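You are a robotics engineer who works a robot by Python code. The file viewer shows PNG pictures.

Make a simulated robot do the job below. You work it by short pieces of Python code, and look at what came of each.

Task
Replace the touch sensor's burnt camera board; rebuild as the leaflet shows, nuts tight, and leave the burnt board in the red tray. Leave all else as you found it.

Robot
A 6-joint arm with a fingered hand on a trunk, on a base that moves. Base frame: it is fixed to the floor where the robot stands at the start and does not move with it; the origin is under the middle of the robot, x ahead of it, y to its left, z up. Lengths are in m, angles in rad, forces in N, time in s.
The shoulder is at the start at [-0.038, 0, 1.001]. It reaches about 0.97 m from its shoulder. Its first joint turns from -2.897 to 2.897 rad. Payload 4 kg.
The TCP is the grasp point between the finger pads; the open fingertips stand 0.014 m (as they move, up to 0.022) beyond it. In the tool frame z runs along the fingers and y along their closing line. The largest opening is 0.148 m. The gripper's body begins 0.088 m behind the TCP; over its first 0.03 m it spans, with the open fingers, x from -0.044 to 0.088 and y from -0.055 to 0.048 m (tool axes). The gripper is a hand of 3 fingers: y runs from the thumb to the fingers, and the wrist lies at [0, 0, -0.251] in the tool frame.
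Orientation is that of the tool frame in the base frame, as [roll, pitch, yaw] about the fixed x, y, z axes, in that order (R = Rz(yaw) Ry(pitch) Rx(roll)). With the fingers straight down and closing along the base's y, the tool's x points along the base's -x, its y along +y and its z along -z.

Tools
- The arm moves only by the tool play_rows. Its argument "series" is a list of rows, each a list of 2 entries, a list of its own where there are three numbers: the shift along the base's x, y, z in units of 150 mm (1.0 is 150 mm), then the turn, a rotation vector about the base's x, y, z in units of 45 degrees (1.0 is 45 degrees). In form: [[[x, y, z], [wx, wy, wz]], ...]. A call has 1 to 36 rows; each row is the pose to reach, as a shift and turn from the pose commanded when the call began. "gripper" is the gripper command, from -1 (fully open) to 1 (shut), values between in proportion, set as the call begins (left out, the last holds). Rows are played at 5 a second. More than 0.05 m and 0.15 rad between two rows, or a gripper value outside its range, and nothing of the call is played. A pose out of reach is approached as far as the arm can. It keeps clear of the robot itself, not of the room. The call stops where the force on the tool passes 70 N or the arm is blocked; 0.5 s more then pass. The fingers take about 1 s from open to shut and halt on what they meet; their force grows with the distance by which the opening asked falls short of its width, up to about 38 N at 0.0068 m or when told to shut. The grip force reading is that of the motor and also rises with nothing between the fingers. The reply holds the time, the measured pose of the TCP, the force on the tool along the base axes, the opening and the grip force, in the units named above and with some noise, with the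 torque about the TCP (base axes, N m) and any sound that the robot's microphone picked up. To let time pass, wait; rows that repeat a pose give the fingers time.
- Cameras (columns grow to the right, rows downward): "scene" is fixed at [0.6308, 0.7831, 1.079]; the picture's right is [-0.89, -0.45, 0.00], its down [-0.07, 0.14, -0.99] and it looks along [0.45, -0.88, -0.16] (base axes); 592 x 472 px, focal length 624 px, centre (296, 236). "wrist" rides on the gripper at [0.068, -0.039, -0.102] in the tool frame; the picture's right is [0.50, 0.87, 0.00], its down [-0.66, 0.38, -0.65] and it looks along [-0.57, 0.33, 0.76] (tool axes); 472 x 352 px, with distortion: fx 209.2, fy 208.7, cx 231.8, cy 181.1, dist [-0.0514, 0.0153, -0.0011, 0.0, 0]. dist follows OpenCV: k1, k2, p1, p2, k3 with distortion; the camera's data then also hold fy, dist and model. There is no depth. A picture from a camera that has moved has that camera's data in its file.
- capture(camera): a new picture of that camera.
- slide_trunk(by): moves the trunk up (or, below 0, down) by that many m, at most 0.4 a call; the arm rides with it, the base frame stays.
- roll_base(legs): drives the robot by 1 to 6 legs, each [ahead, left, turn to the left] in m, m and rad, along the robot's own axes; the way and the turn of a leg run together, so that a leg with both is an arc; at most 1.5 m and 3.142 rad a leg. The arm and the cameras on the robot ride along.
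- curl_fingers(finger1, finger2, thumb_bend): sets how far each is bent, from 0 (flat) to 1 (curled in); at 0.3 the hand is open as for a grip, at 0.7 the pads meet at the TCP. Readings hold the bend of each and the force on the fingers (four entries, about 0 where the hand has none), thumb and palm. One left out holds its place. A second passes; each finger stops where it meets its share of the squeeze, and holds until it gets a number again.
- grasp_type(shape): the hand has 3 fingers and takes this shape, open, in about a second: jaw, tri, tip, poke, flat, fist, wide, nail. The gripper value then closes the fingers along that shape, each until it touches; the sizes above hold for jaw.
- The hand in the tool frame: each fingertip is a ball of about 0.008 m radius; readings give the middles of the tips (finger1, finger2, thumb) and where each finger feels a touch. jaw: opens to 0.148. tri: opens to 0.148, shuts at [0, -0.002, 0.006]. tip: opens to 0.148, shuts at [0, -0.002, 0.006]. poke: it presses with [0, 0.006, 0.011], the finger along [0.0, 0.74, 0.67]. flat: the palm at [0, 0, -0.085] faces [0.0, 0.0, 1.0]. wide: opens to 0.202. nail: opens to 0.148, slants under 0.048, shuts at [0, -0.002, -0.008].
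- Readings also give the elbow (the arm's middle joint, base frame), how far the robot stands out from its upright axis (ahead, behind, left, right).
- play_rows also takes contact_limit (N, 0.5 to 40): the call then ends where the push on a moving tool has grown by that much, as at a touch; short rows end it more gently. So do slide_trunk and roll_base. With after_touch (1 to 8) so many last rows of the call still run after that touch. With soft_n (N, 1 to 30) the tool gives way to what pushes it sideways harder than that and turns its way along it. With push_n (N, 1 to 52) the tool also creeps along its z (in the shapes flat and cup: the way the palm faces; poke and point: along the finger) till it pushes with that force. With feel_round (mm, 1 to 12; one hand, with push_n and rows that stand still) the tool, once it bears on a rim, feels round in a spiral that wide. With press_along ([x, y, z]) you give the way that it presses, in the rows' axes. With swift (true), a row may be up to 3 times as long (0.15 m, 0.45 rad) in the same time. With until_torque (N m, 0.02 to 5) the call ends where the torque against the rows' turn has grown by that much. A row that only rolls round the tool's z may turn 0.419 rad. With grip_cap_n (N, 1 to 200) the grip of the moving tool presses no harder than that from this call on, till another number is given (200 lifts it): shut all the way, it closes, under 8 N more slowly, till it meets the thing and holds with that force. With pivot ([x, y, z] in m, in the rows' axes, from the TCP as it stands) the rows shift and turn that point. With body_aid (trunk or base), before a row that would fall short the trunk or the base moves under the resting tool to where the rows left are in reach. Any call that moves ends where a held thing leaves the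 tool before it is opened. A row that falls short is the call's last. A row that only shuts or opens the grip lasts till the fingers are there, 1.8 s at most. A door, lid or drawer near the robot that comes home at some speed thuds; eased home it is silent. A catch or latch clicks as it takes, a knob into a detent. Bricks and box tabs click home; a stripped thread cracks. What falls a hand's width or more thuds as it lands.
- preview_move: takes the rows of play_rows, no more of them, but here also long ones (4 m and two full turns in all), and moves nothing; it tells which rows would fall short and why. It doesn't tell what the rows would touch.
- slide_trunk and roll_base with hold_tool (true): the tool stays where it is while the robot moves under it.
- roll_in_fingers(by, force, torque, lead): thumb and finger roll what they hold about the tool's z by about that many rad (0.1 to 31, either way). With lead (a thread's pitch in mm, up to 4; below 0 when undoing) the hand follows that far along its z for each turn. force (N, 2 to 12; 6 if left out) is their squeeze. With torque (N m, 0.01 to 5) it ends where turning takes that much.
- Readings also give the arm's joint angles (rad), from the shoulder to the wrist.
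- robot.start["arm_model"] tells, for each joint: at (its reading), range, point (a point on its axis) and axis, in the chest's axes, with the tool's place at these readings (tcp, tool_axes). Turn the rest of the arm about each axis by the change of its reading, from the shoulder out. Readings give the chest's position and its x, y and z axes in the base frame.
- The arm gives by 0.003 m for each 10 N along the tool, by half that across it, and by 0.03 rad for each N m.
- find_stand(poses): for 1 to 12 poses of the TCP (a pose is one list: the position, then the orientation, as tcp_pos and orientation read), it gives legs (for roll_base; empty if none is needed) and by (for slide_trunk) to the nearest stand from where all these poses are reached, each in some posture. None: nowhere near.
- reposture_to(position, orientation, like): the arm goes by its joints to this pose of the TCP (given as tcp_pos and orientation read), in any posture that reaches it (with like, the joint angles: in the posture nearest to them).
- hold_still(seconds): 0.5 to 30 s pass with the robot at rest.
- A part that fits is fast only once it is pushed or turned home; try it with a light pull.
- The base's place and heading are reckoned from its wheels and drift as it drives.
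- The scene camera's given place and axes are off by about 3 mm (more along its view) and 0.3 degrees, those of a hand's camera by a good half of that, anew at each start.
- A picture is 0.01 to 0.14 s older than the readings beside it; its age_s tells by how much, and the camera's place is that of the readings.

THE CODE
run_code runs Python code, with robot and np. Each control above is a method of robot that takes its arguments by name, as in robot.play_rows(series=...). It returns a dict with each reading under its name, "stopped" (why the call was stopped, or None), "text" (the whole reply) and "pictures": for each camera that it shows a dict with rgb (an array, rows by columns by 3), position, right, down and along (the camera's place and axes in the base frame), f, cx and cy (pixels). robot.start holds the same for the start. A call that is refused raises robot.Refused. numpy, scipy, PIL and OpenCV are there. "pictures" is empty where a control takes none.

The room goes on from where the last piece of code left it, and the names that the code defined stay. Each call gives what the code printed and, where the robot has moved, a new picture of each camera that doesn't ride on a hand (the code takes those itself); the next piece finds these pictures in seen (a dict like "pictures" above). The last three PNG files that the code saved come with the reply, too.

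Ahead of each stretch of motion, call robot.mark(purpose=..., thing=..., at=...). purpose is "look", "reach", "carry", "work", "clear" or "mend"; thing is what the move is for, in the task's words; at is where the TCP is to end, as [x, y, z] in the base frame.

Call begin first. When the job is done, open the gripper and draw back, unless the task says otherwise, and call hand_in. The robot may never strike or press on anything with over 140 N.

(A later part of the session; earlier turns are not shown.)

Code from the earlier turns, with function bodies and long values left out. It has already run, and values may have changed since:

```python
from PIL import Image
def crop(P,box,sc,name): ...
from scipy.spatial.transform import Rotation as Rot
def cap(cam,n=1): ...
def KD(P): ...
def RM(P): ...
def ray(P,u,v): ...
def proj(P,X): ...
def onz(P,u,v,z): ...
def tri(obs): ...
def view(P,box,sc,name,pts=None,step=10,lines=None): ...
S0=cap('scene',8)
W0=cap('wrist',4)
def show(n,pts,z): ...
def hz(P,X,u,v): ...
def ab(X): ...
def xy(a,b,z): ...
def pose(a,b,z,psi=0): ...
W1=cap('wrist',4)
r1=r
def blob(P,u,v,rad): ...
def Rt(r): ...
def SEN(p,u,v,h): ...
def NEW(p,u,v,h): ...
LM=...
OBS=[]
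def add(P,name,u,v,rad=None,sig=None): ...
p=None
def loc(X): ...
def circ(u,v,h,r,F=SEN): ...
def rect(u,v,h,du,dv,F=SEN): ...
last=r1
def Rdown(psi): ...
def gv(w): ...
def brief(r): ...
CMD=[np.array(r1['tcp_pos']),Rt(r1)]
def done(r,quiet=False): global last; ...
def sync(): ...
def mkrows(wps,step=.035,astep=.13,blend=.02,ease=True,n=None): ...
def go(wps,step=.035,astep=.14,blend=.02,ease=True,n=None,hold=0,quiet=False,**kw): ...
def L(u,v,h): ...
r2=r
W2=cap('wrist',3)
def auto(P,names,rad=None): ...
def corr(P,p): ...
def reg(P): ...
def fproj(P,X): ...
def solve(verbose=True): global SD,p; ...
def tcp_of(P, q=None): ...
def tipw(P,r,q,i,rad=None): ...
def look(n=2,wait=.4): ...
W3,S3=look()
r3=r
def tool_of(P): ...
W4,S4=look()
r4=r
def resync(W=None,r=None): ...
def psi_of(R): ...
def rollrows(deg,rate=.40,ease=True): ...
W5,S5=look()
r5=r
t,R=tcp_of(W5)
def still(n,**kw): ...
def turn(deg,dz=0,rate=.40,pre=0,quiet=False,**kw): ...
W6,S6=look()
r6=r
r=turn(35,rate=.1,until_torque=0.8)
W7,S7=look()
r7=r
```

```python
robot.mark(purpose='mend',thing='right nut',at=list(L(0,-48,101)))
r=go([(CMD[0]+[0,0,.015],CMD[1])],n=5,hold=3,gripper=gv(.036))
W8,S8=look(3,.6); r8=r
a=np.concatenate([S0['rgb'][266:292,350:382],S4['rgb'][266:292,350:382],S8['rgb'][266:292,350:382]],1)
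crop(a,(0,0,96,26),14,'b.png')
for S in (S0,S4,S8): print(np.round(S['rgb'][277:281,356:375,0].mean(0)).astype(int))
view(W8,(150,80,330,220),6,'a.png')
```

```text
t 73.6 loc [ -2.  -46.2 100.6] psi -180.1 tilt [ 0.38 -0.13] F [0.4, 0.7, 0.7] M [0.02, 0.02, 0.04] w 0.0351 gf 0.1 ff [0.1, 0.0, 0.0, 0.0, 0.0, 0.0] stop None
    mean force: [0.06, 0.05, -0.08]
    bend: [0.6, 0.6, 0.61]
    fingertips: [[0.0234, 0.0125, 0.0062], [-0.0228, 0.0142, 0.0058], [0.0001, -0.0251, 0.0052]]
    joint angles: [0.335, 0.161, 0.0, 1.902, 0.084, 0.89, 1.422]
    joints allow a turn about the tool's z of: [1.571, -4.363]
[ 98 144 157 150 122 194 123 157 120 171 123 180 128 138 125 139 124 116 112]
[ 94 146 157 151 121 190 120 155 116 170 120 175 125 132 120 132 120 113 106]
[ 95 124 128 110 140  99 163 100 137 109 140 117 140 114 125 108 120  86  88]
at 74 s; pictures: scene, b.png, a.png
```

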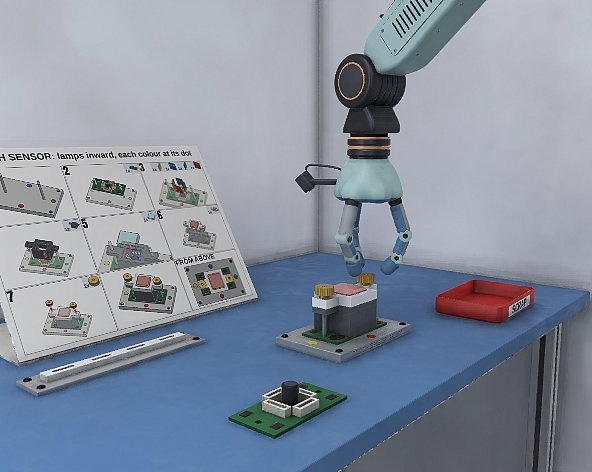

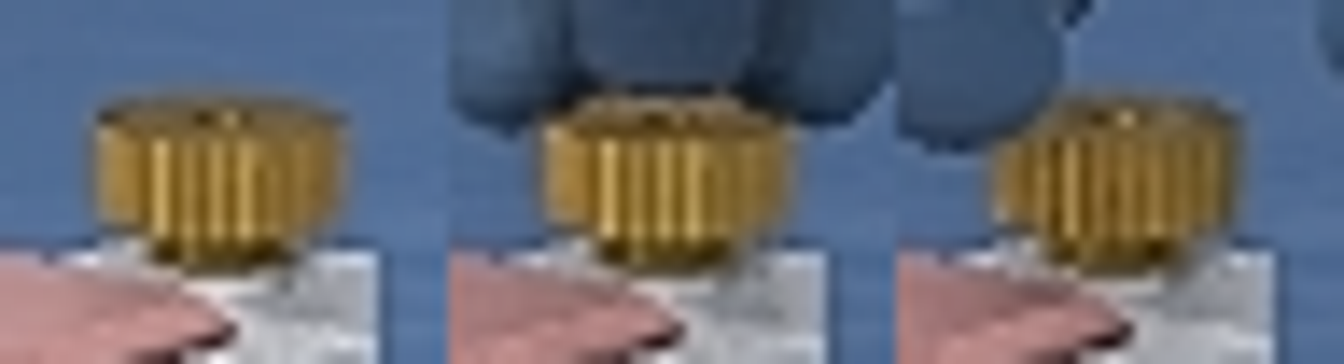

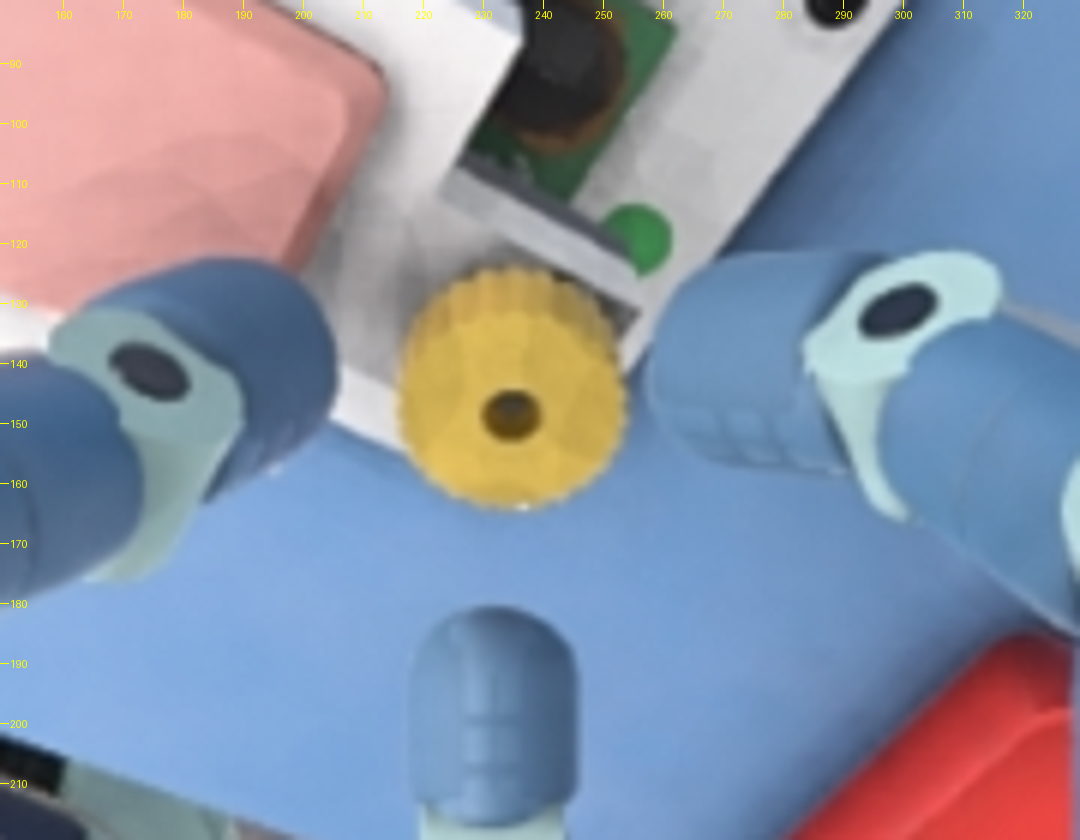

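```python
PAIRS=[(W0,robot.start),(W1,r1),(W2,r2),(W3,r3),(W4,r4),(W5,r5),(W6,r6),(W7,r7),(W8,r8)]
def camfit():
    A=np.vstack([np.c_[Rt(r),np.eye(3)][:2][:,[0,1,3,4]] for P,r in PAIRS]); b=np.concatenate([(P['position']-r['tcp_pos']-Rt(r)@[0,0,-.102])[:2] for P,r in PAIRS])
    x=np.linalg.lstsq(A,b,rcond=None)[0]; print(x*1000,((A@x-b).reshape(-1,2)*1000).round(1).tolist())
    print('z',[round((Rt(r).T@(P['position']-r['tcp_pos']))[2]*1000,1) for P,r in PAIRS])
camfit()
def ov(P,names,name='a.png',box=(0,0,472,352),sc=2.8):
    Q=corr(P,p); view(P,box,sc,name,step=20,pts=[fproj(Q,LM[n](p)) for n in names]+[(o[2],o[3]) for o in OBS if o[0] is P])
AL=['red','blue','yel','grn','sNL','sNR','sFL','sFR','nutL','nutR','holeL','holeR','chipNL','chipNR','chipFL','chipFR']
ov(W5,AL,'a.png'); ov(W8,AL,'b.png'); ov(W4,AL,'c.png')
```

```text
[ 67.6653 -39.0942   1.7765  -0.304 ] [[-0.2, 0.8], [0.8, 0.2], [-1.0, -0.7], [-0.3, -0.7], [1.0, 0.4], [-0.1, 0.8], [0.4, 0.7], [-0.4, -0.6], [-0.2, -0.9]]
z [np.float64(-102.4), np.float64(-102.0), np.float64(-101.6), np.float64(-102.3), np.float64(-102.2), np.float64(-103.9), np.float64(-102.7), np.float64(-102.6), np.float64(-102.8)]
at 74 s; pictures: a.png, b.png, c.png
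```

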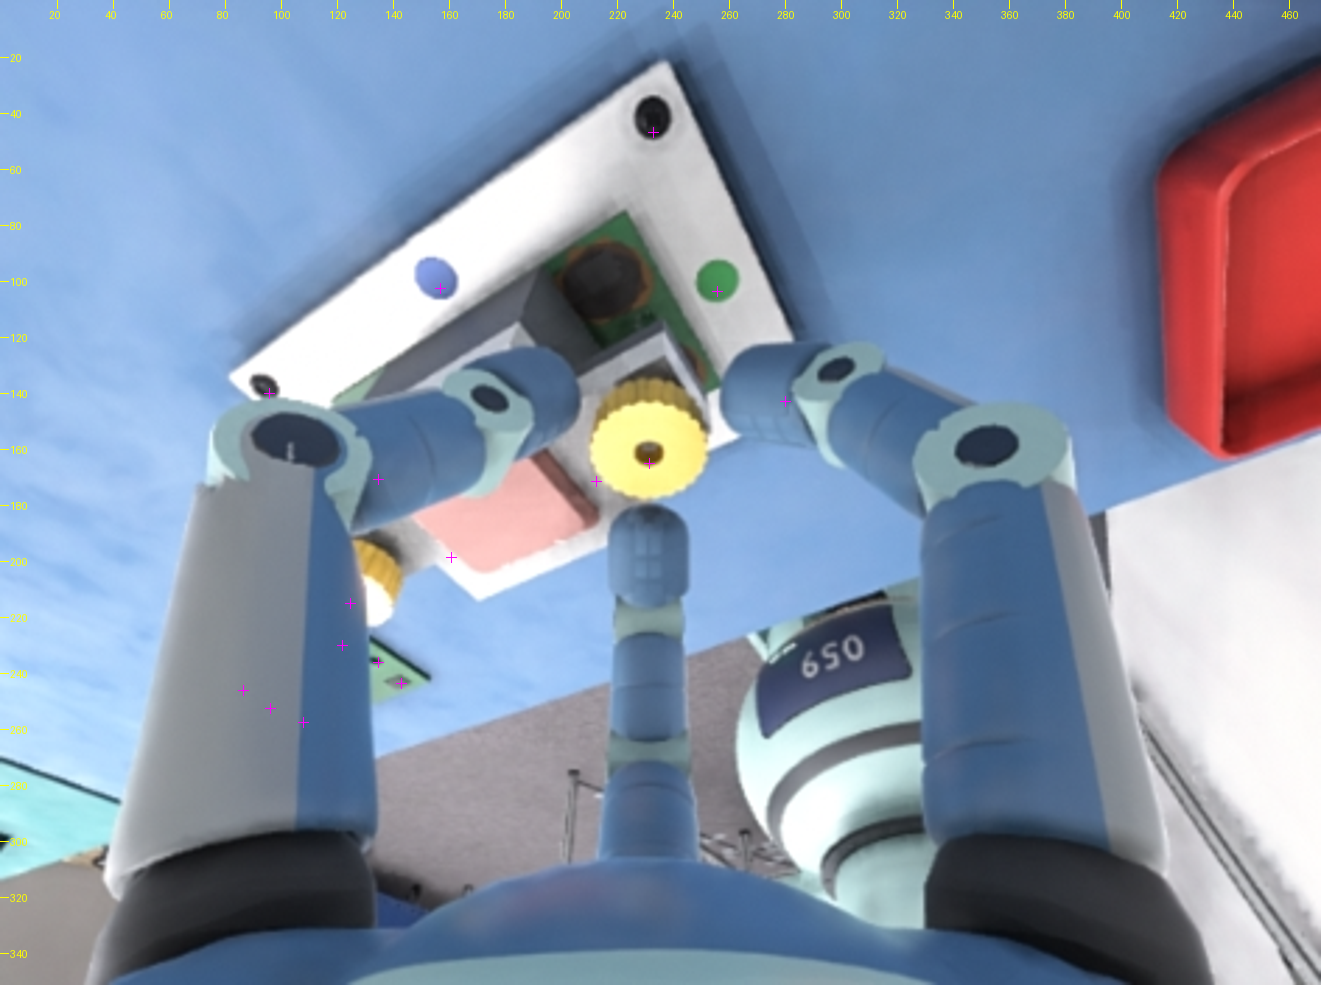

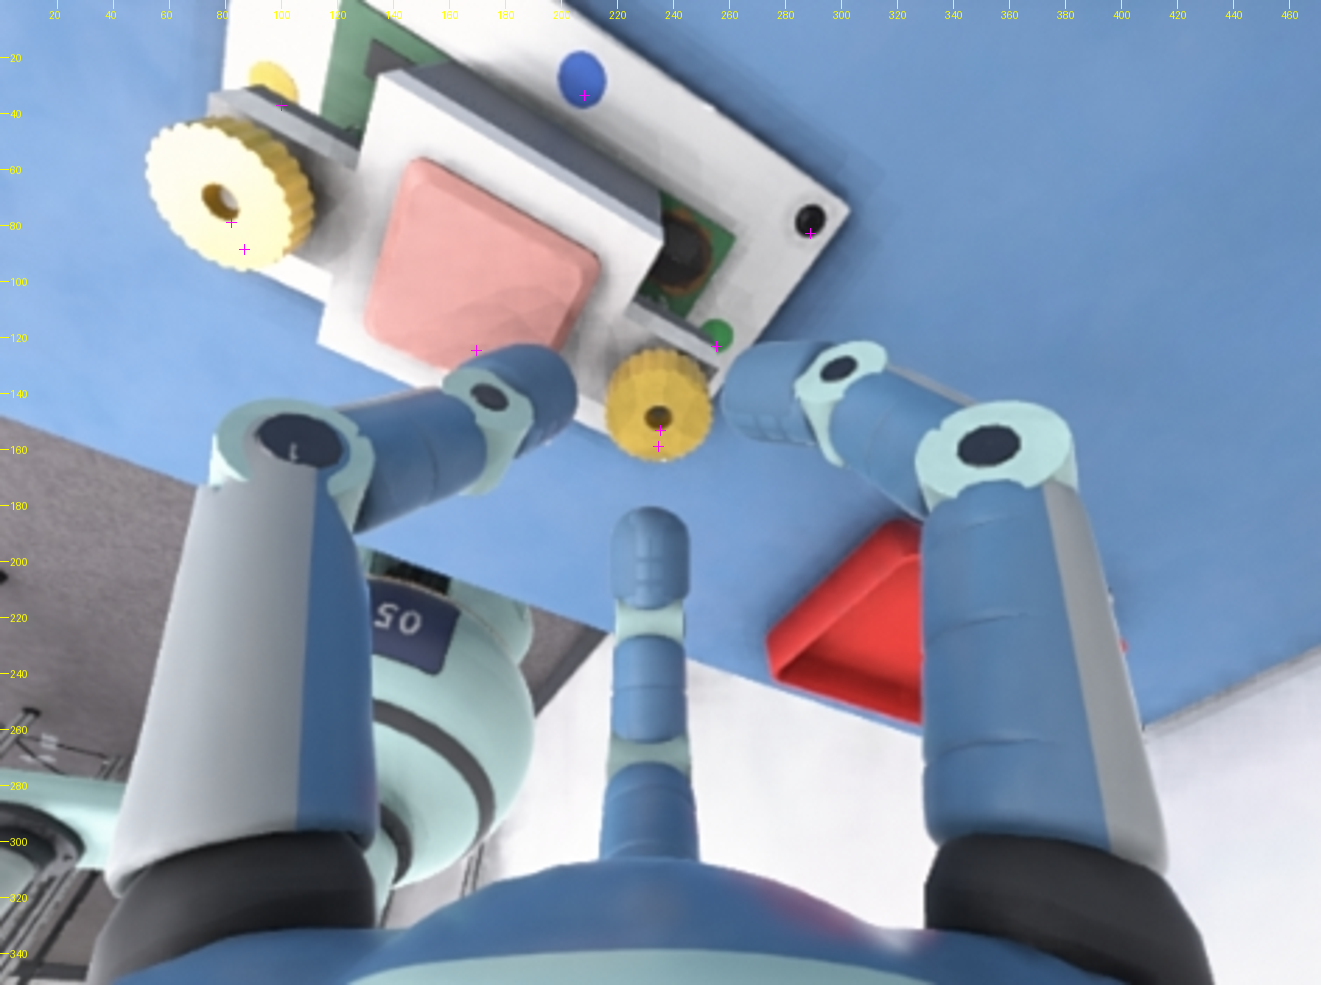

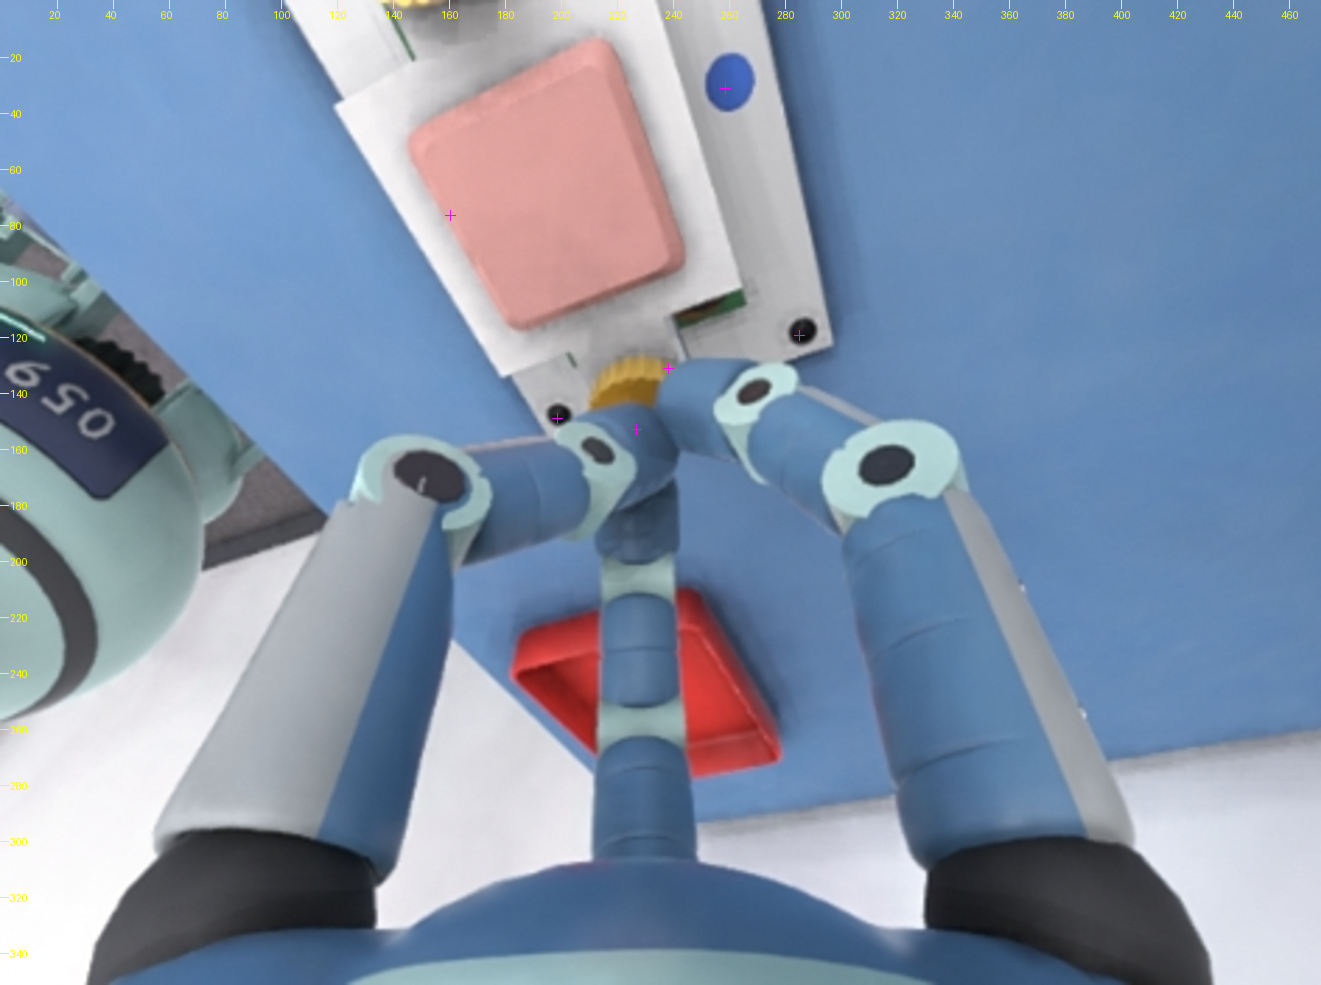

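```python
CAMp=np.array([.0677,-.0391,-.102]); BIAS=np.array([.0018,-.0003,.0004])
def tipw(P,r,q,i,rad=None):
    t,R=tcp_of(P); t=(t+np.array(r['tcp_pos'])+BIAS)/2
    a=np.radians([30,150,-90][i]); rr=rad+q['rho']/1000
    return t+R@np.array([rr*np.cos(a),rr*np.sin(a),.006+q['tb']/1000])
for n,u,v,rad in [('blue',155.3,98.7,10),('grn',255.8,99.8,10),('sFR',232.7,41.4,10),('sFL',94,137,6),('nutR',231.4,161.4,7)]: add(W5,n,u,v,rad)
for n,u,v,rad in [('blue',207.4,27.9,12.5),('sFR',288.8,78.4,8),('nutR',234.6,148.6,7)]: add(W8,n,u,v,rad)
add(W8,'nutL',78.4,71.6); add(W8,'pFR',303,74.5); add(W8,'cNL',112.8,121.6)
for n,u,v,rad in [('blue',260.2,28.8,12.5),('sFR',286.2,117.6,7),('sNR',199.2,147.4,5.3)]: add(W4,n,u,v,rad)
add(W4,'cNL',119.3,37.3); add(W4,'cNR',178.3,134.3); add(W4,'pFR',297,122.8)
solve()
def resync(W=None,r=None):
    r=r or last; t=np.array(r['tcp_pos'])+BIAS; R=Rt(r)
    if W is not None:
        t2,R2=tcp_of(W); t=(t+t2)/2; R=Rot.from_matrix([R,R2]).mean().as_matrix()
    CMD[0]=t; CMD[1]=R
def sync(): resync()
for P,r in PAIRS[1:]:
    t,R=tool_of(P); print(loc(t).round(1),loc(tcp_of(P)[0]).round(1),loc(r['tcp_pos']+BIAS).round(1),'nut in tool',(R.T@(LM['nutR'](p)-t)*1000).round(1),np.degrees(R[:2,2]).round(2))
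print(loc(CMD[0]))
```

```text
wx=-0.19±0.35 wy=1.51±0.68 wz=1.92±0.74 wa=0.12±0.10 wb=-0.17±0.11 wc=-0.01±0.11 sx=12.82±2.23 sy=0.09±1.80 sz=-2.82±1.61 sa=-0.09±0.09 sb=-0.32±0.12 sc=-0.18±0.16 X=963.15±0.27 Y=-1.31±0.36 Z=800.96±0.89 T=-13.97±0.15 BX=925.75±0.69 BY=240.05±0.59 BT=-13.05±0.18 pu=54.92±0.13 pv=84.93±0.13 ph=11.98±0.14 su=46.07±0.09 sv=76.07±0.10 sh=12.75±0.25 du=42.93±0.10 dv=71.98±0.11 bu=30.77±0.23 bv=58.63±0.25 bh=3.42±0.26 st=48.10±0.09 nh=84.13±0.28 cu=30.76±0.26 cv=30.95±0.16 ch=69.69±0.48 hh=56.02±0.51 chu=21.02±0.11 chv=43.87±0.18 lh=27.81±0.41 rho=2.59±0.53 tb=7.71±0.74
views [[0.5, 0.9, 0.6], [-0.5, -0.7, 0.1], [0.1, -0.9, -0.6], [-0.1, 1.1, -0.8], [-0.2, -1.0, 0.5], [0.6, 0.8, 0.1]]
rms 0.9145586304810812 [(24, 'cNL', array([-0.3,  1.8])), (30, 'grn', array([ 0.8, -0.9])), (69, 'sNL', array([ 0., -1.])), (76, 'blue', array([ 0.4, -0.9]))]
[-79.2  37.7 149.3] [-79.4  36.6 148.7] [-78.7  37.  149. ] nut in tool [ -57.2 -101.8   65.1] [-0.02  0.01]
[ -0.1 -50.7 122.3] [  0.2 -50.  122.2] [ -0.5 -51.1 122.9] nut in tool [-0.1  2.6 38.1] [-0.05  0.06]
[  0.4 -47.3  87.5] [  0.1 -46.5  88.1] [  0.1 -47.4  88.2] nut in tool [ 0.4 -0.8  3.3] [-0.11 -0.  ]
[  1.8 -49.4  99.2] [  1.4 -50.3  99.1] [  2.3 -49.7  99.3] nut in tool [-0.4 -2.  15. ] [-0.88 -0.  ]
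[ -1.3 -47.4  86.4] [ -1.  -48.5  87.2] [ -1.3 -48.   85.6] nut in tool [ 1.3 -0.8  2.3] [ 0.04 -0.32]
[ -3.8 -48.   86.3] [ -3.8 -48.   86.3] [ -3.5 -47.4  85.9] nut in tool [ 3.2 -2.1  2.1] [-0.23 -0.13]
[ -7.8 -42.3  85.1] [ -7.8 -42.3  85.1] [ -8.1 -43.2  85. ] nut in tool [7.8 5.8 0.9] [-0.1   0.04]
[ -1.8 -46.7 101.9] [ -1.9 -45.6 101.4] [ -1.6 -46.5 100.8] nut in tool [ 1.7  1.4 17.8] [ 0.28 -0.05]
[ -1.3295 -48.4483 101.1384]
at 74 s; pictures: none, as the robot has not moved
```

```python
def tipang(r=None):
    T=np.array((r or last)['fingertips']); return np.round(np.degrees(np.arctan2(T[:,1],T[:,0]))-[30,150,-90],0),np.round(np.hypot(T[:,0],T[:,1])*1000,1)
resync(W8); CMD[0]=(tool_of(W8)[0]+L(-1.3,-48.4,101.1))/2
robot.mark(purpose='reach',thing='right nut',at=list(L(0,-48,86.3)))
r=go([(L(0,-48,86.3),Rdown(-250))],astep=.145,gripper=gv(.033))
robot.mark(purpose='work',thing='right nut',at=list(L(0,-48,86.3)))
r=still(1,gripper=1,grip_cap_n=10); print(tipang())
r=turn(25,rate=.1,until_torque=.3); print(tipang())
W9,S9=look(); r9=r
view(W9,(150,80,330,220),6,'a.png')
```

```text
t 76.1 loc [ -1.7 -50.   86.1] psi -250.0 tilt [0.06 0.29] F [-0.4, 0.9, -0.7] M [0.0, 0.0, -0.01] w 0.0324 gf 0.1 ff [0.0, 0.0, 0.0, 0.0, 0.0, 0.0] stop None
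    bend: [0.61, 0.61, 0.61]
    fingertips: [[0.0216, 0.0122, 0.0064], [-0.0212, 0.0121, 0.0059], [0.0001, -0.025, 0.0056]]
    joint angles: [0.34, 0.19, 0.0, 1.906, 0.093, 0.86, 2.628]
    joints allow a turn about the tool's z of: [0.349, -5.585]
t 77.1 loc [ -1.6 -49.7  86. ] psi -249.8 tilt [-0.06  0.22] F [0.4, -0.1, 0.4] M [0.02, -0.02, 0.01] w 0.0207 gf 7.1 ff [5.3, 6.2, 0.1, 0.0, 6.2, 0.0] stop None
    mean force: [0.2, 0.1, -0.03]
    bend: [0.65, 0.64, 0.65]
    fingertips: [[0.0148, 0.0096, 0.0045], [-0.0159, 0.0087, 0.0064], [-0.0002, -0.0186, 0.0058]]
    touch: [[0.0103, 0.0052, 0.0056], [-0.01, 0.0054, 0.0061], [0.0005, -0.012, 0.0055]]
    joint angles: [0.34, 0.19, 0.0, 1.906, 0.093, 0.86, 2.627]
    joints allow a turn about the tool's z of: [0.349, -5.585]
(array([ 3.,  1., -1.]), array([17.6, 18.1, 18.6]))
t 78.8 loc [ -0.2 -48.9  85.9] psi -225.2 tilt [0.01 0.27] F [1.7, -1.0, 0.5] M [0.02, -0.01, -0.26] w 0.0208 gf 10.3 ff [9.5, 10.3, 0.0, 0.0, 12.2, 0.0] stop None
    bend: [0.66, 0.65, 0.64]
    fingertips: [[0.0133, 0.0131, 0.0048], [-0.0164, 0.006, 0.0068], [0.0004, -0.0171, 0.0059]]
    touch: [[0.0093, 0.0076, 0.0053], [-0.0127, 0.0034, 0.0061], [-0.0014, -0.0119, 0.0061]]
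    joint angles: [0.34, 0.194, 0.0, 1.902, 0.091, 0.862, 2.201]
    joints allow a turn about the tool's z of: [0.698, -5.061]
(array([15., 10.,  1.]), array([18.7, 17.5, 17.1]))
at 79 s; pictures: scene, a.png
```

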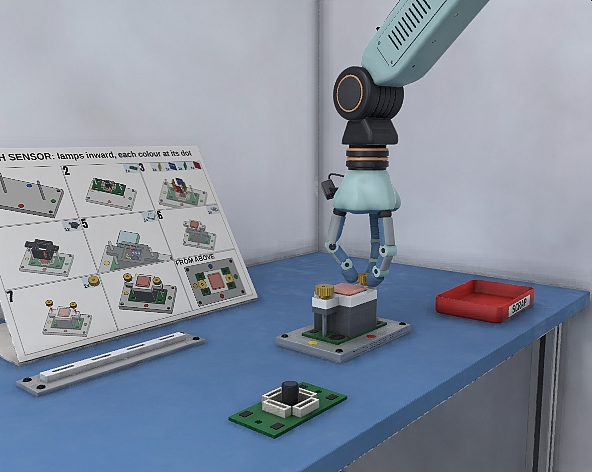

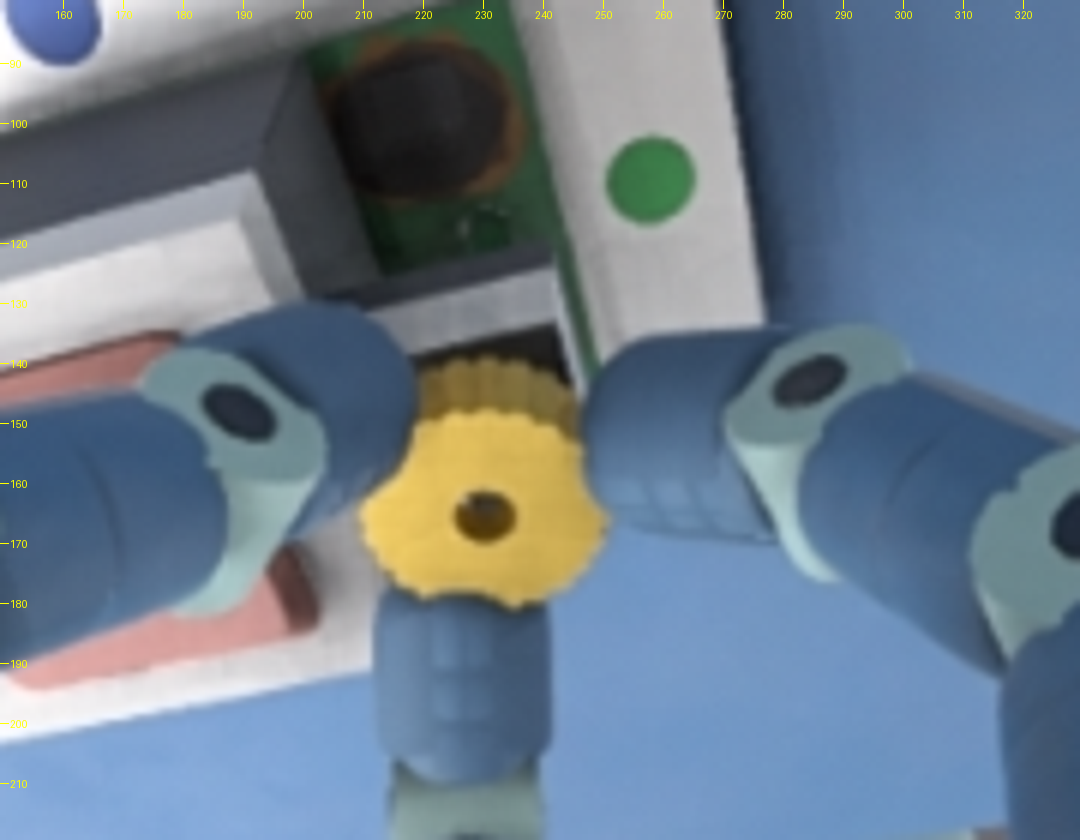

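```python
r=turn(20,rate=.1,until_torque=.3); print(tipang())
W10,S10=look(); r10=r
view(W10,(150,80,330,220),6,'a.png')
```

```text
t 80.2 loc [  0.4 -47.4  85.7] psi -205.3 tilt [-0.05  0.3 ] F [1.8, 5.5, 0.7] M [0.02, -0.01, -0.16] w 0.0197 gf 9.3 ff [10.1, 11.8, 0.0, 0.0, 6.7, 0.0] stop None
    bend: [0.65, 0.65, 0.65]
    fingertips: [[0.0161, 0.0077, 0.0043], [-0.0164, 0.006, 0.0068], [0.0001, -0.0163, 0.0047]]
    touch: [[0.0122, 0.0048, 0.0049], [-0.0115, 0.0047, 0.0061], [0.0004, -0.0093, 0.0053]]
    joint angles: [0.335, 0.195, 0.0, 1.899, 0.087, 0.866, 1.861]
    joints allow a turn about the tool's z of: [1.047, -4.887]
(array([-4., 10.,  0.]), array([17.8, 17.5, 16.3]))
at 80 s; pictures: scene, a.png
```

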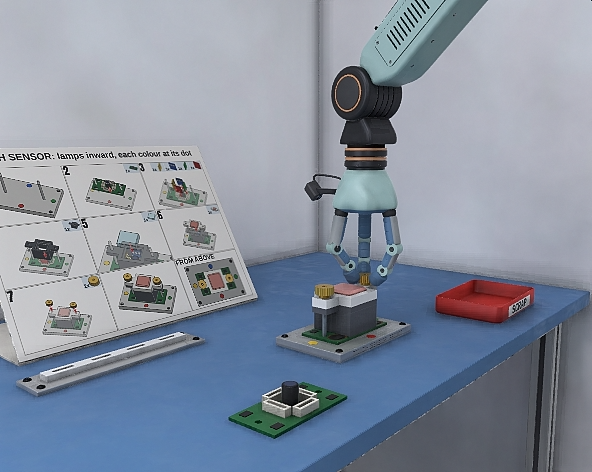

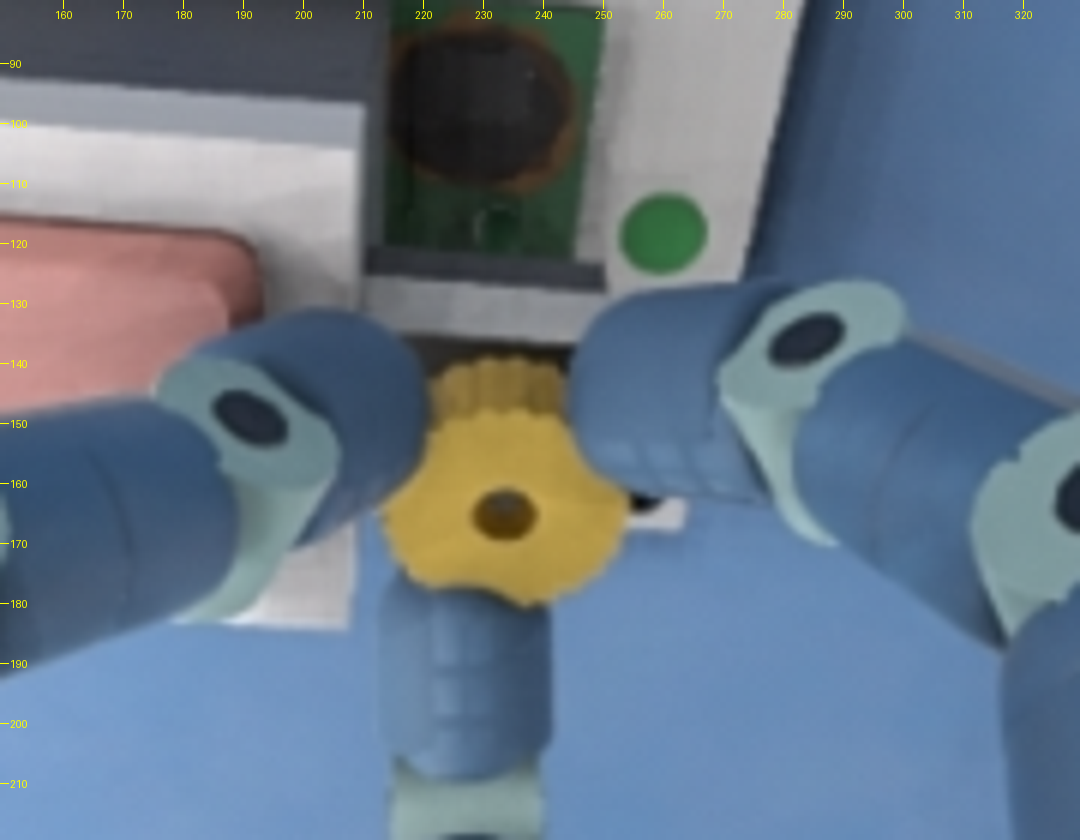

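```python
from scipy.ndimage import map_coordinates
def samp(P,uv): return np.stack([map_coordinates(P['rgb'][...,c].astype(float),[uv[:,1],uv[:,0]],order=3,mode='nearest') for c in range(3)],-1)
def unwrap(P,uv,h=84.1,rad=7):
    Q=corr(P,p); u,v=blob(P,*uv,rad); C=onz(Q,u,v,L(0,0,h)[2])
    th=np.radians(np.arange(0,360,.5)+p['T']); rows=[]
    for rr in np.arange(9,17,.125):
        rows.append(samp(P,proj(Q,C+np.c_[np.cos(th),np.sin(th),0*th]*rr/1000)))
    return np.clip(np.array(rows),0,255).astype(np.uint8)
ims=[unwrap(W3,(231,161.5)),unwrap(W5,(231.4,161.5)),unwrap(W6,(232,159.2)),unwrap(W8,(234.6,148.6)),unwrap(W9,(230.3,165.4)),unwrap(W10,(233.5,165.3))]
A=np.concatenate(ims,0); im=Image.fromarray(A).resize((1440,A.shape[0]*2))
from PIL import ImageDraw
d=ImageDraw.Draw(im)
for a in range(0,360,30): d.line([a*4,0,a*4,im.height],fill='red'); d.text((a*4+2,2),str(a),fill='red')
im.save('a.png')
```

```text
at 80 s; pictures: a.png
```

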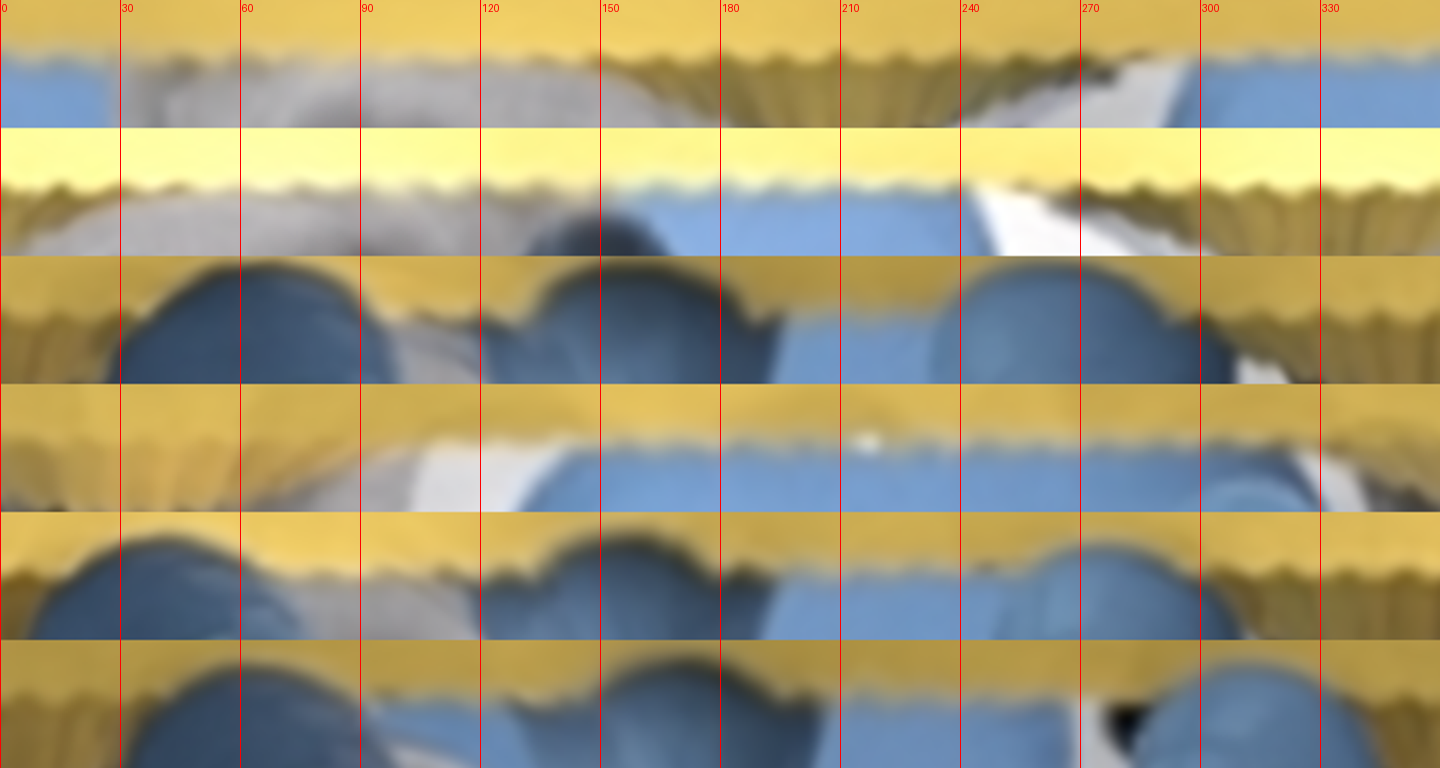

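```python
def pturn(deg,piv=.009,rate=.09,**kw):
    c=CMD[0]+CMD[1]@[0,-piv,0]; Rz=Rot.from_rotvec([0,0,np.radians(deg)]).as_matrix()
    return go([(c+Rz@(CMD[0]-c),Rz@CMD[1])],astep=rate,ease=False,**kw)
def knurl(P,uv,h=84.1,rad=7,name=None):
    A=unwrap(P,uv,h,rad); 
    if name:
        im=Image.fromarray(A).resize((1440,A.shape[0]*3)); d=ImageDraw.Draw(im)
        for a in range(0,360,30): d.line([a*4,0,a*4,im.height],fill='red'); d.text((a*4+2,2),str(a),fill='red')
        im.save(name)
    y=(A[...,0].astype(float)-A[...,2]); g=A.astype(float).mean(2)
    s=y[24:34].mean(0)+g[24:34].mean(0)*0; inner=y[10:18].mean(0); outer=y[40:48].mean(0)
    ok=(inner>60)&(inner-outer>20); f=np.clip((s-outer)/np.maximum(inner-outer,20),0,1)
    from scipy.ndimage import uniform_filter1d
    f=f-uniform_filter1d(f,30,mode='wrap'); ok=uniform_filter1d(ok*1.,20,mode='wrap')>.99
    z=(f*ok*np.exp(1j*24*np.radians(np.arange(0,360,.5)))).sum()/max(ok.sum(),1)
    return round(float((np.degrees(np.angle(-z))/24)%15),1),round(abs(z),3)
print([knurl(*a) for a in ((W3,(231,161.5)),(W5,(231.4,161.5)),(W6,(232,159.2)),(W8,(234.6,148.6)),(W9,(230.3,165.4)),(W10,(233.5,165.3)))])
robot.mark(purpose='mend',thing='right nut',at=list(L(0,-48,86.3)))
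r=go([(CMD[0]+L(-.5,.7,0)-L(0,0,0),Rdown(-235))],n=4,astep=.14,ease=False,gripper=gv(.031))
robot.mark(purpose='work',thing='right nut',at=list(L(0,-48,86.3)))
r=still(1,gripper=1,grip_cap_n=18); print(tipang())
r=pturn(30); print(tipang())
W11,S11=look(); r11=r
view(W11,(150,80,330,220),6,'a.png')
```

```text
[(14.8, np.float64(0.013)), (0.7, np.float64(0.004)), (14.9, np.float64(0.017)), (5.8, np.float64(0.008)), (6.1, np.float64(0.014)), (5.4, np.float64(0.013))]
t 82.3 loc [ -2. -48.  84.] psi -235.1 tilt [0.04 0.14] F [0.7, -0.5, -0.2] M [-0.04, 0.0, 0.0] w 0.0306 gf 0.0 ff [0.0, 0.0, 0.0, 0.1, 0.1, 0.0] stop None
    bend: [0.62, 0.62, 0.62]
    fingertips: [[0.0194, 0.0119, 0.0064], [-0.0214, 0.0112, 0.0063], [0.0004, -0.0232, 0.0062]]
    joint angles: [0.333, 0.188, 0.0, 1.911, 0.089, 0.855, 2.377]
    joints allow a turn about the tool's z of: [0.524, -5.411]
t 83.2 loc [ -2.3 -47.9  83.9] psi -234.8 tilt [0.06 0.09] F [-0.9, 0.4, 0.4] M [-0.01, 0.0, -0.01] w 0.0218 gf 11.7 ff [5.0, 5.1, 0.0, 0.0, 5.3, 0.0] stop None
    mean force: [-0.02, 0.06, 0.36]
    bend: [0.64, 0.66, 0.64]
    fingertips: [[0.0162, 0.0102, 0.0049], [-0.0135, 0.0086, 0.0061], [0.0013, -0.0182, 0.0057]]
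    touch: [[0.0133, 0.0055, 0.0049], [-0.0087, 0.0057, 0.006], [-0.0013, -0.0125, 0.0059]]
    joint angles: [0.333, 0.188, 0.0, 1.911, 0.089, 0.855, 2.375]
    joints allow a turn about the tool's z of: [0.524, -5.411]
(array([ 2., -2.,  4.]), array([19.1, 16. , 18.2]))
t 84.9 loc [  0.4 -49.8  84.7] psi -205.2 tilt [-0.33  0.32] F [-2.2, 9.3, -0.5] M [0.1, -0.02, -0.17] w 0.0198 gf 18.0 ff [13.6, 19.0, 0.0, 0.0, 16.3, 0.0] stop None
    bend: [0.66, 0.66, 0.65]
    fingertips: [[0.0119, 0.0109, 0.0037], [-0.017, 0.0031, 0.005], [-0.0001, -0.0172, 0.0047]]
    touch: [[0.0078, 0.0077, 0.0039], [-0.0131, 0.0029, 0.005], [0.001, -0.0121, 0.0048]]
    joint angles: [0.339, 0.199, 0.0, 1.897, 0.091, 0.867, 1.85]
    joints allow a turn about the tool's z of: [1.047, -4.712]
(array([12., 20., -0.]), array([16.1, 17.3, 17.2]))
at 85 s; pictures: scene, a.png
```

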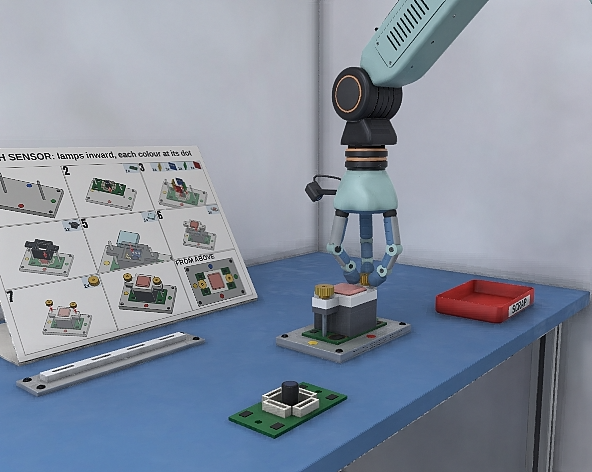

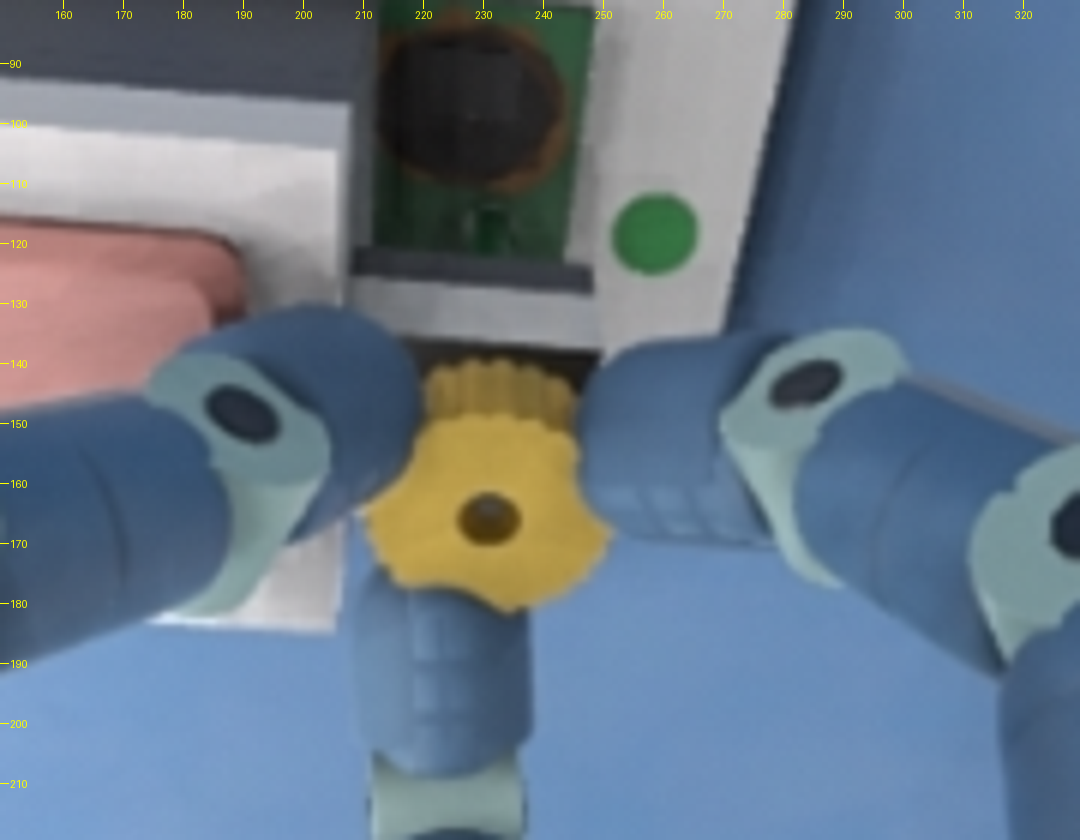

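```python
print(knurl(W11,(230.9,165.8),name='a.png'))
R=Rt(last); print('F tool',R.T@last['contact_force'],'M tool',R.T@last['moment'])
for x in (r6,r7,r9,r10): print(Rt(x).T@x['contact_force'],Rt(x).T@x['moment'],x['finger forces'],x['fingertips'],x['touch'])
print(loc(CMD[0]))
```

```text
(6.7, np.float64(0.017))
F tool [-7.5717 -5.825   0.564 ] M tool [ 0.0915 -0.0475  0.1693]
[-5.7164  1.2892  0.1015] [0.0291 0.0108 0.2001] [31.0, 22.0, 0.0, 0.0, 29.1, 0.1] [[0.0111, 0.013, 0.0052], [-0.0138, 0.0017, 0.0036], [-0.001, -0.0171, 0.0052]] [[0.0097, 0.0088, 0.005], [-0.0087, 0.0009, 0.0039], [0.0004, -0.013, 0.0049]]
[-11.4406 -13.5773  -0.3873] [-0.0144 -0.0582 -0.07  ] [0.0, 0.0, 0.0, 0.1, 44.3, 0.0] [[-0.0098, 0.005, -0.0052], [-0.0055, -0.007, 0.0002], [0.0002, -0.0097, 0.0006]] [None, None, [-0.0013, -0.007, 0.0027]]
[ 1.7286 -0.9474 -0.5045] [ 0.0199 -0.0114  0.26  ] [9.5, 10.3, 0.0, 0.0, 12.2, 0.0] [[0.0133, 0.0131, 0.0048], [-0.0164, 0.006, 0.0068], [0.0004, -0.0171, 0.0059]] [[0.0093, 0.0076, 0.0053], [-0.0127, 0.0034, 0.0061], [-0.0014, -0.0119, 0.0061]]
[-2.0939 -5.3985 -0.6722] [ 0.0225 -0.0044  0.1599] [10.1, 11.8, 0.0, 0.0, 6.7, 0.0] [[0.0161, 0.0077, 0.0043], [-0.0164, 0.006, 0.0068], [0.0001, -0.0163, 0.0047]] [[0.0122, 0.0048, 0.0049], [-0.0115, 0.0047, 0.0061], [0.0004, -0.0093, 0.0053]]
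[  3.0688 -50.2946  86.3   ]
at 85 s; pictures: a.png
```

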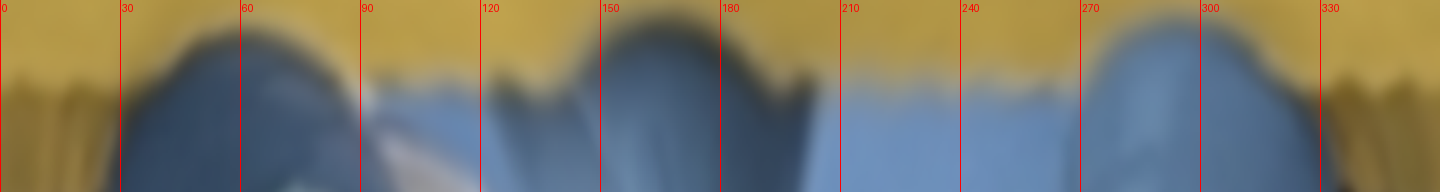

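```python
def nutM(v,r=None):
    r=r or last; c=L(0,v,80); d=np.array(r['tcp_pos'])+BIAS-c
    return round(float(r['moment'][2]+np.cross(d,r['contact_force'])[2]),3),(Rt(r).T@r['contact_force']).round(1),(Rt(r).T@-d*1000).round(1)
Rn=Rdown(-185)
r=go([(L(0,-48,86.3)+Rn@[-.003,.005,0],Rn)],astep=.09,ease=False); print(tipang(),nutM(-48))
W12,S12=look(wait=.1); r12=r
view(W12,(150,80,330,220),6,'a.png')
uv=fproj(corr(W12,p),LM['nutR'](p)); print(uv,knurl(W12,uv,name='b.png'))
```

```text
t 86.2 loc [ -4.5 -50.7  85.4] psi -185.1 tilt [-0.2   0.47] F [3.6, 8.4, 0.0] M [0.03, -0.02, 0.1] w 0.0183 gf 17.9 ff [16.4, 6.4, 0.1, 0.0, 18.2, 0.0] stop None
    bend: [0.67, 0.78, 0.65]
    fingertips: [[0.017, -0.0005, 0.0033], [0.0078, 0.0059, -0.0058], [0.0004, -0.0147, 0.0048]]
    touch: [[0.0147, 0.0003, 0.006], [0.0126, 0.0015, 0.0025], [0.0003, -0.014, 0.0049]]
    joint angles: [0.347, 0.187, 0.0, 1.913, 0.094, 0.864, 1.489]
    joints allow a turn about the tool's z of: [1.396, -4.363]
(array([ -32., -113.,    2.]), array([17. ,  9.8, 14.7])) (0.079, array([ 0.7, -9.1,  0.1]), array([ 2.5, -2.7,  5.8]))
[230.2326 154.9872] (8.0, np.float64(0.011))
at 86 s; pictures: scene, a.png, b.png
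```

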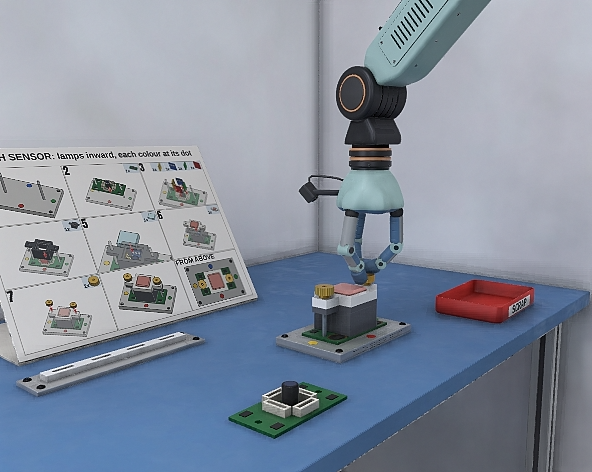

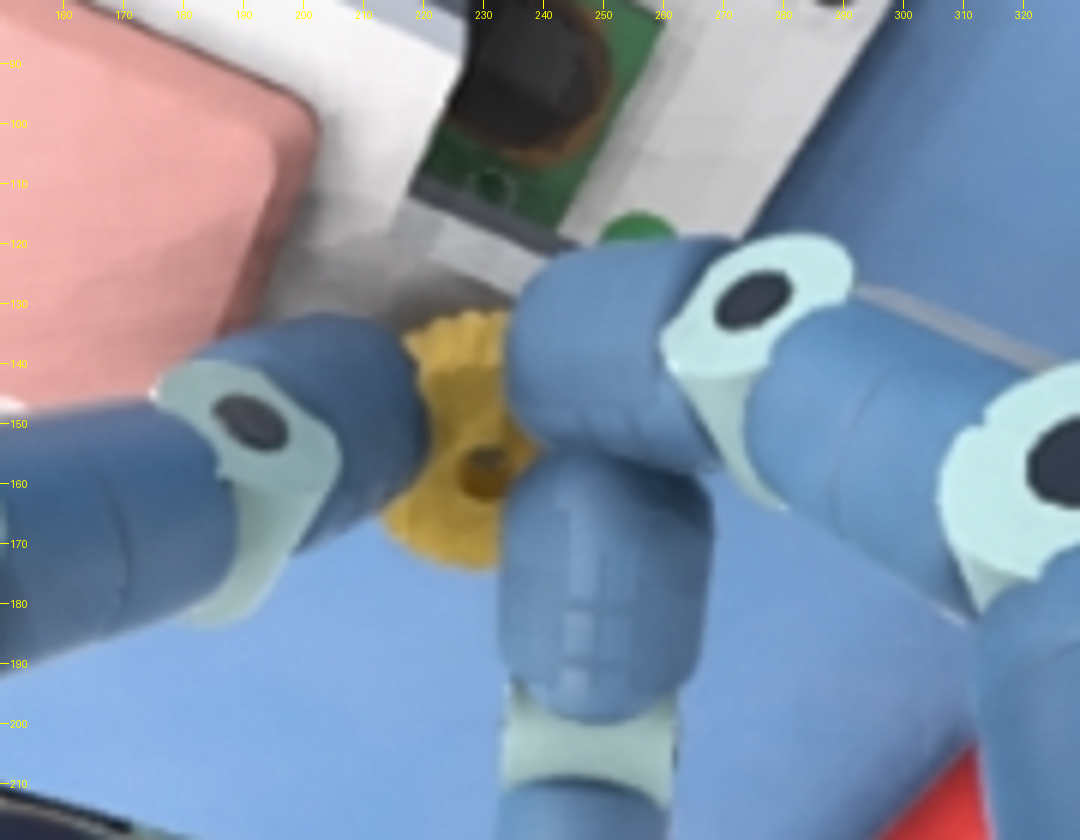

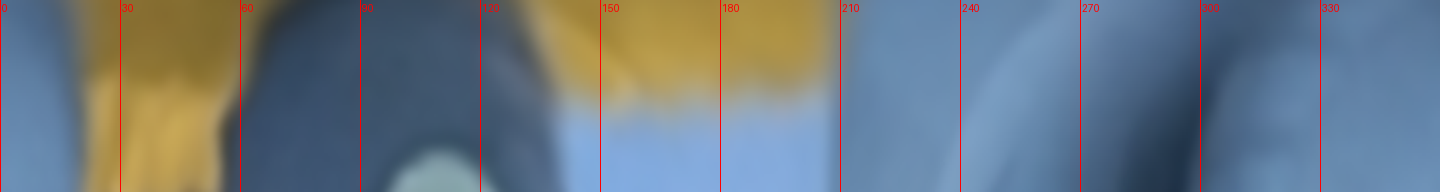

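```python
robot.mark(purpose='mend',thing='right nut',at=list(L(0,-48,83.8)))
r=go([(L(-1,-49,99),Rdown(-195)),(L(0,-48,100),Rdown(-247))],astep=.13,step=.006,blend=.002,gripper=gv(.033))
W13,S13=look(wait=.3); r13=r
uv=fproj(corr(W13,p),LM['nutR'](p)); print(uv,knurl(W13,uv,name='b.png'))
for n in ('blue','grn','sFR','nutR'): auto(W13,[n])
solve(False); t,R=tool_of(W13); print(loc(t))
view(W13,(150,80,330,220),6,'a.png')
```

```text
t 89.0 loc [  0.2 -48.3  98. ] psi -247.1 tilt [-0.05  0.11] F [-0.3, 0.1, 0.6] M [0.04, 0.01, 0.01] w 0.0337 gf 0.1 ff [0.0, 0.1, 0.0, 0.0, 0.1, 0.0] stop None
    bend: [0.61, 0.61, 0.61]
    fingertips: [[0.0214, 0.0127, 0.0056], [-0.0213, 0.0122, 0.0061], [-0.0003, -0.025, 0.0065]]
    joint angles: [0.339, 0.176, 0.0, 1.887, 0.087, 0.897, 2.587]
    joints allow a turn about the tool's z of: [0.349, -5.585]
[233.6856 152.6927] (7.3, np.float64(0.003))
blue [162.8 104.3] (161.58, 104.11); 
grn [254.8  94. ] (253.86, 93.87); 
sFR [226.4  42.3] (225.48, 42.13); 
nutR [233.7 152.7] (232.34, 153.53); 
[  0.9338 -47.9602  98.8478]
at 89 s; pictures: scene, b.png, a.png
```

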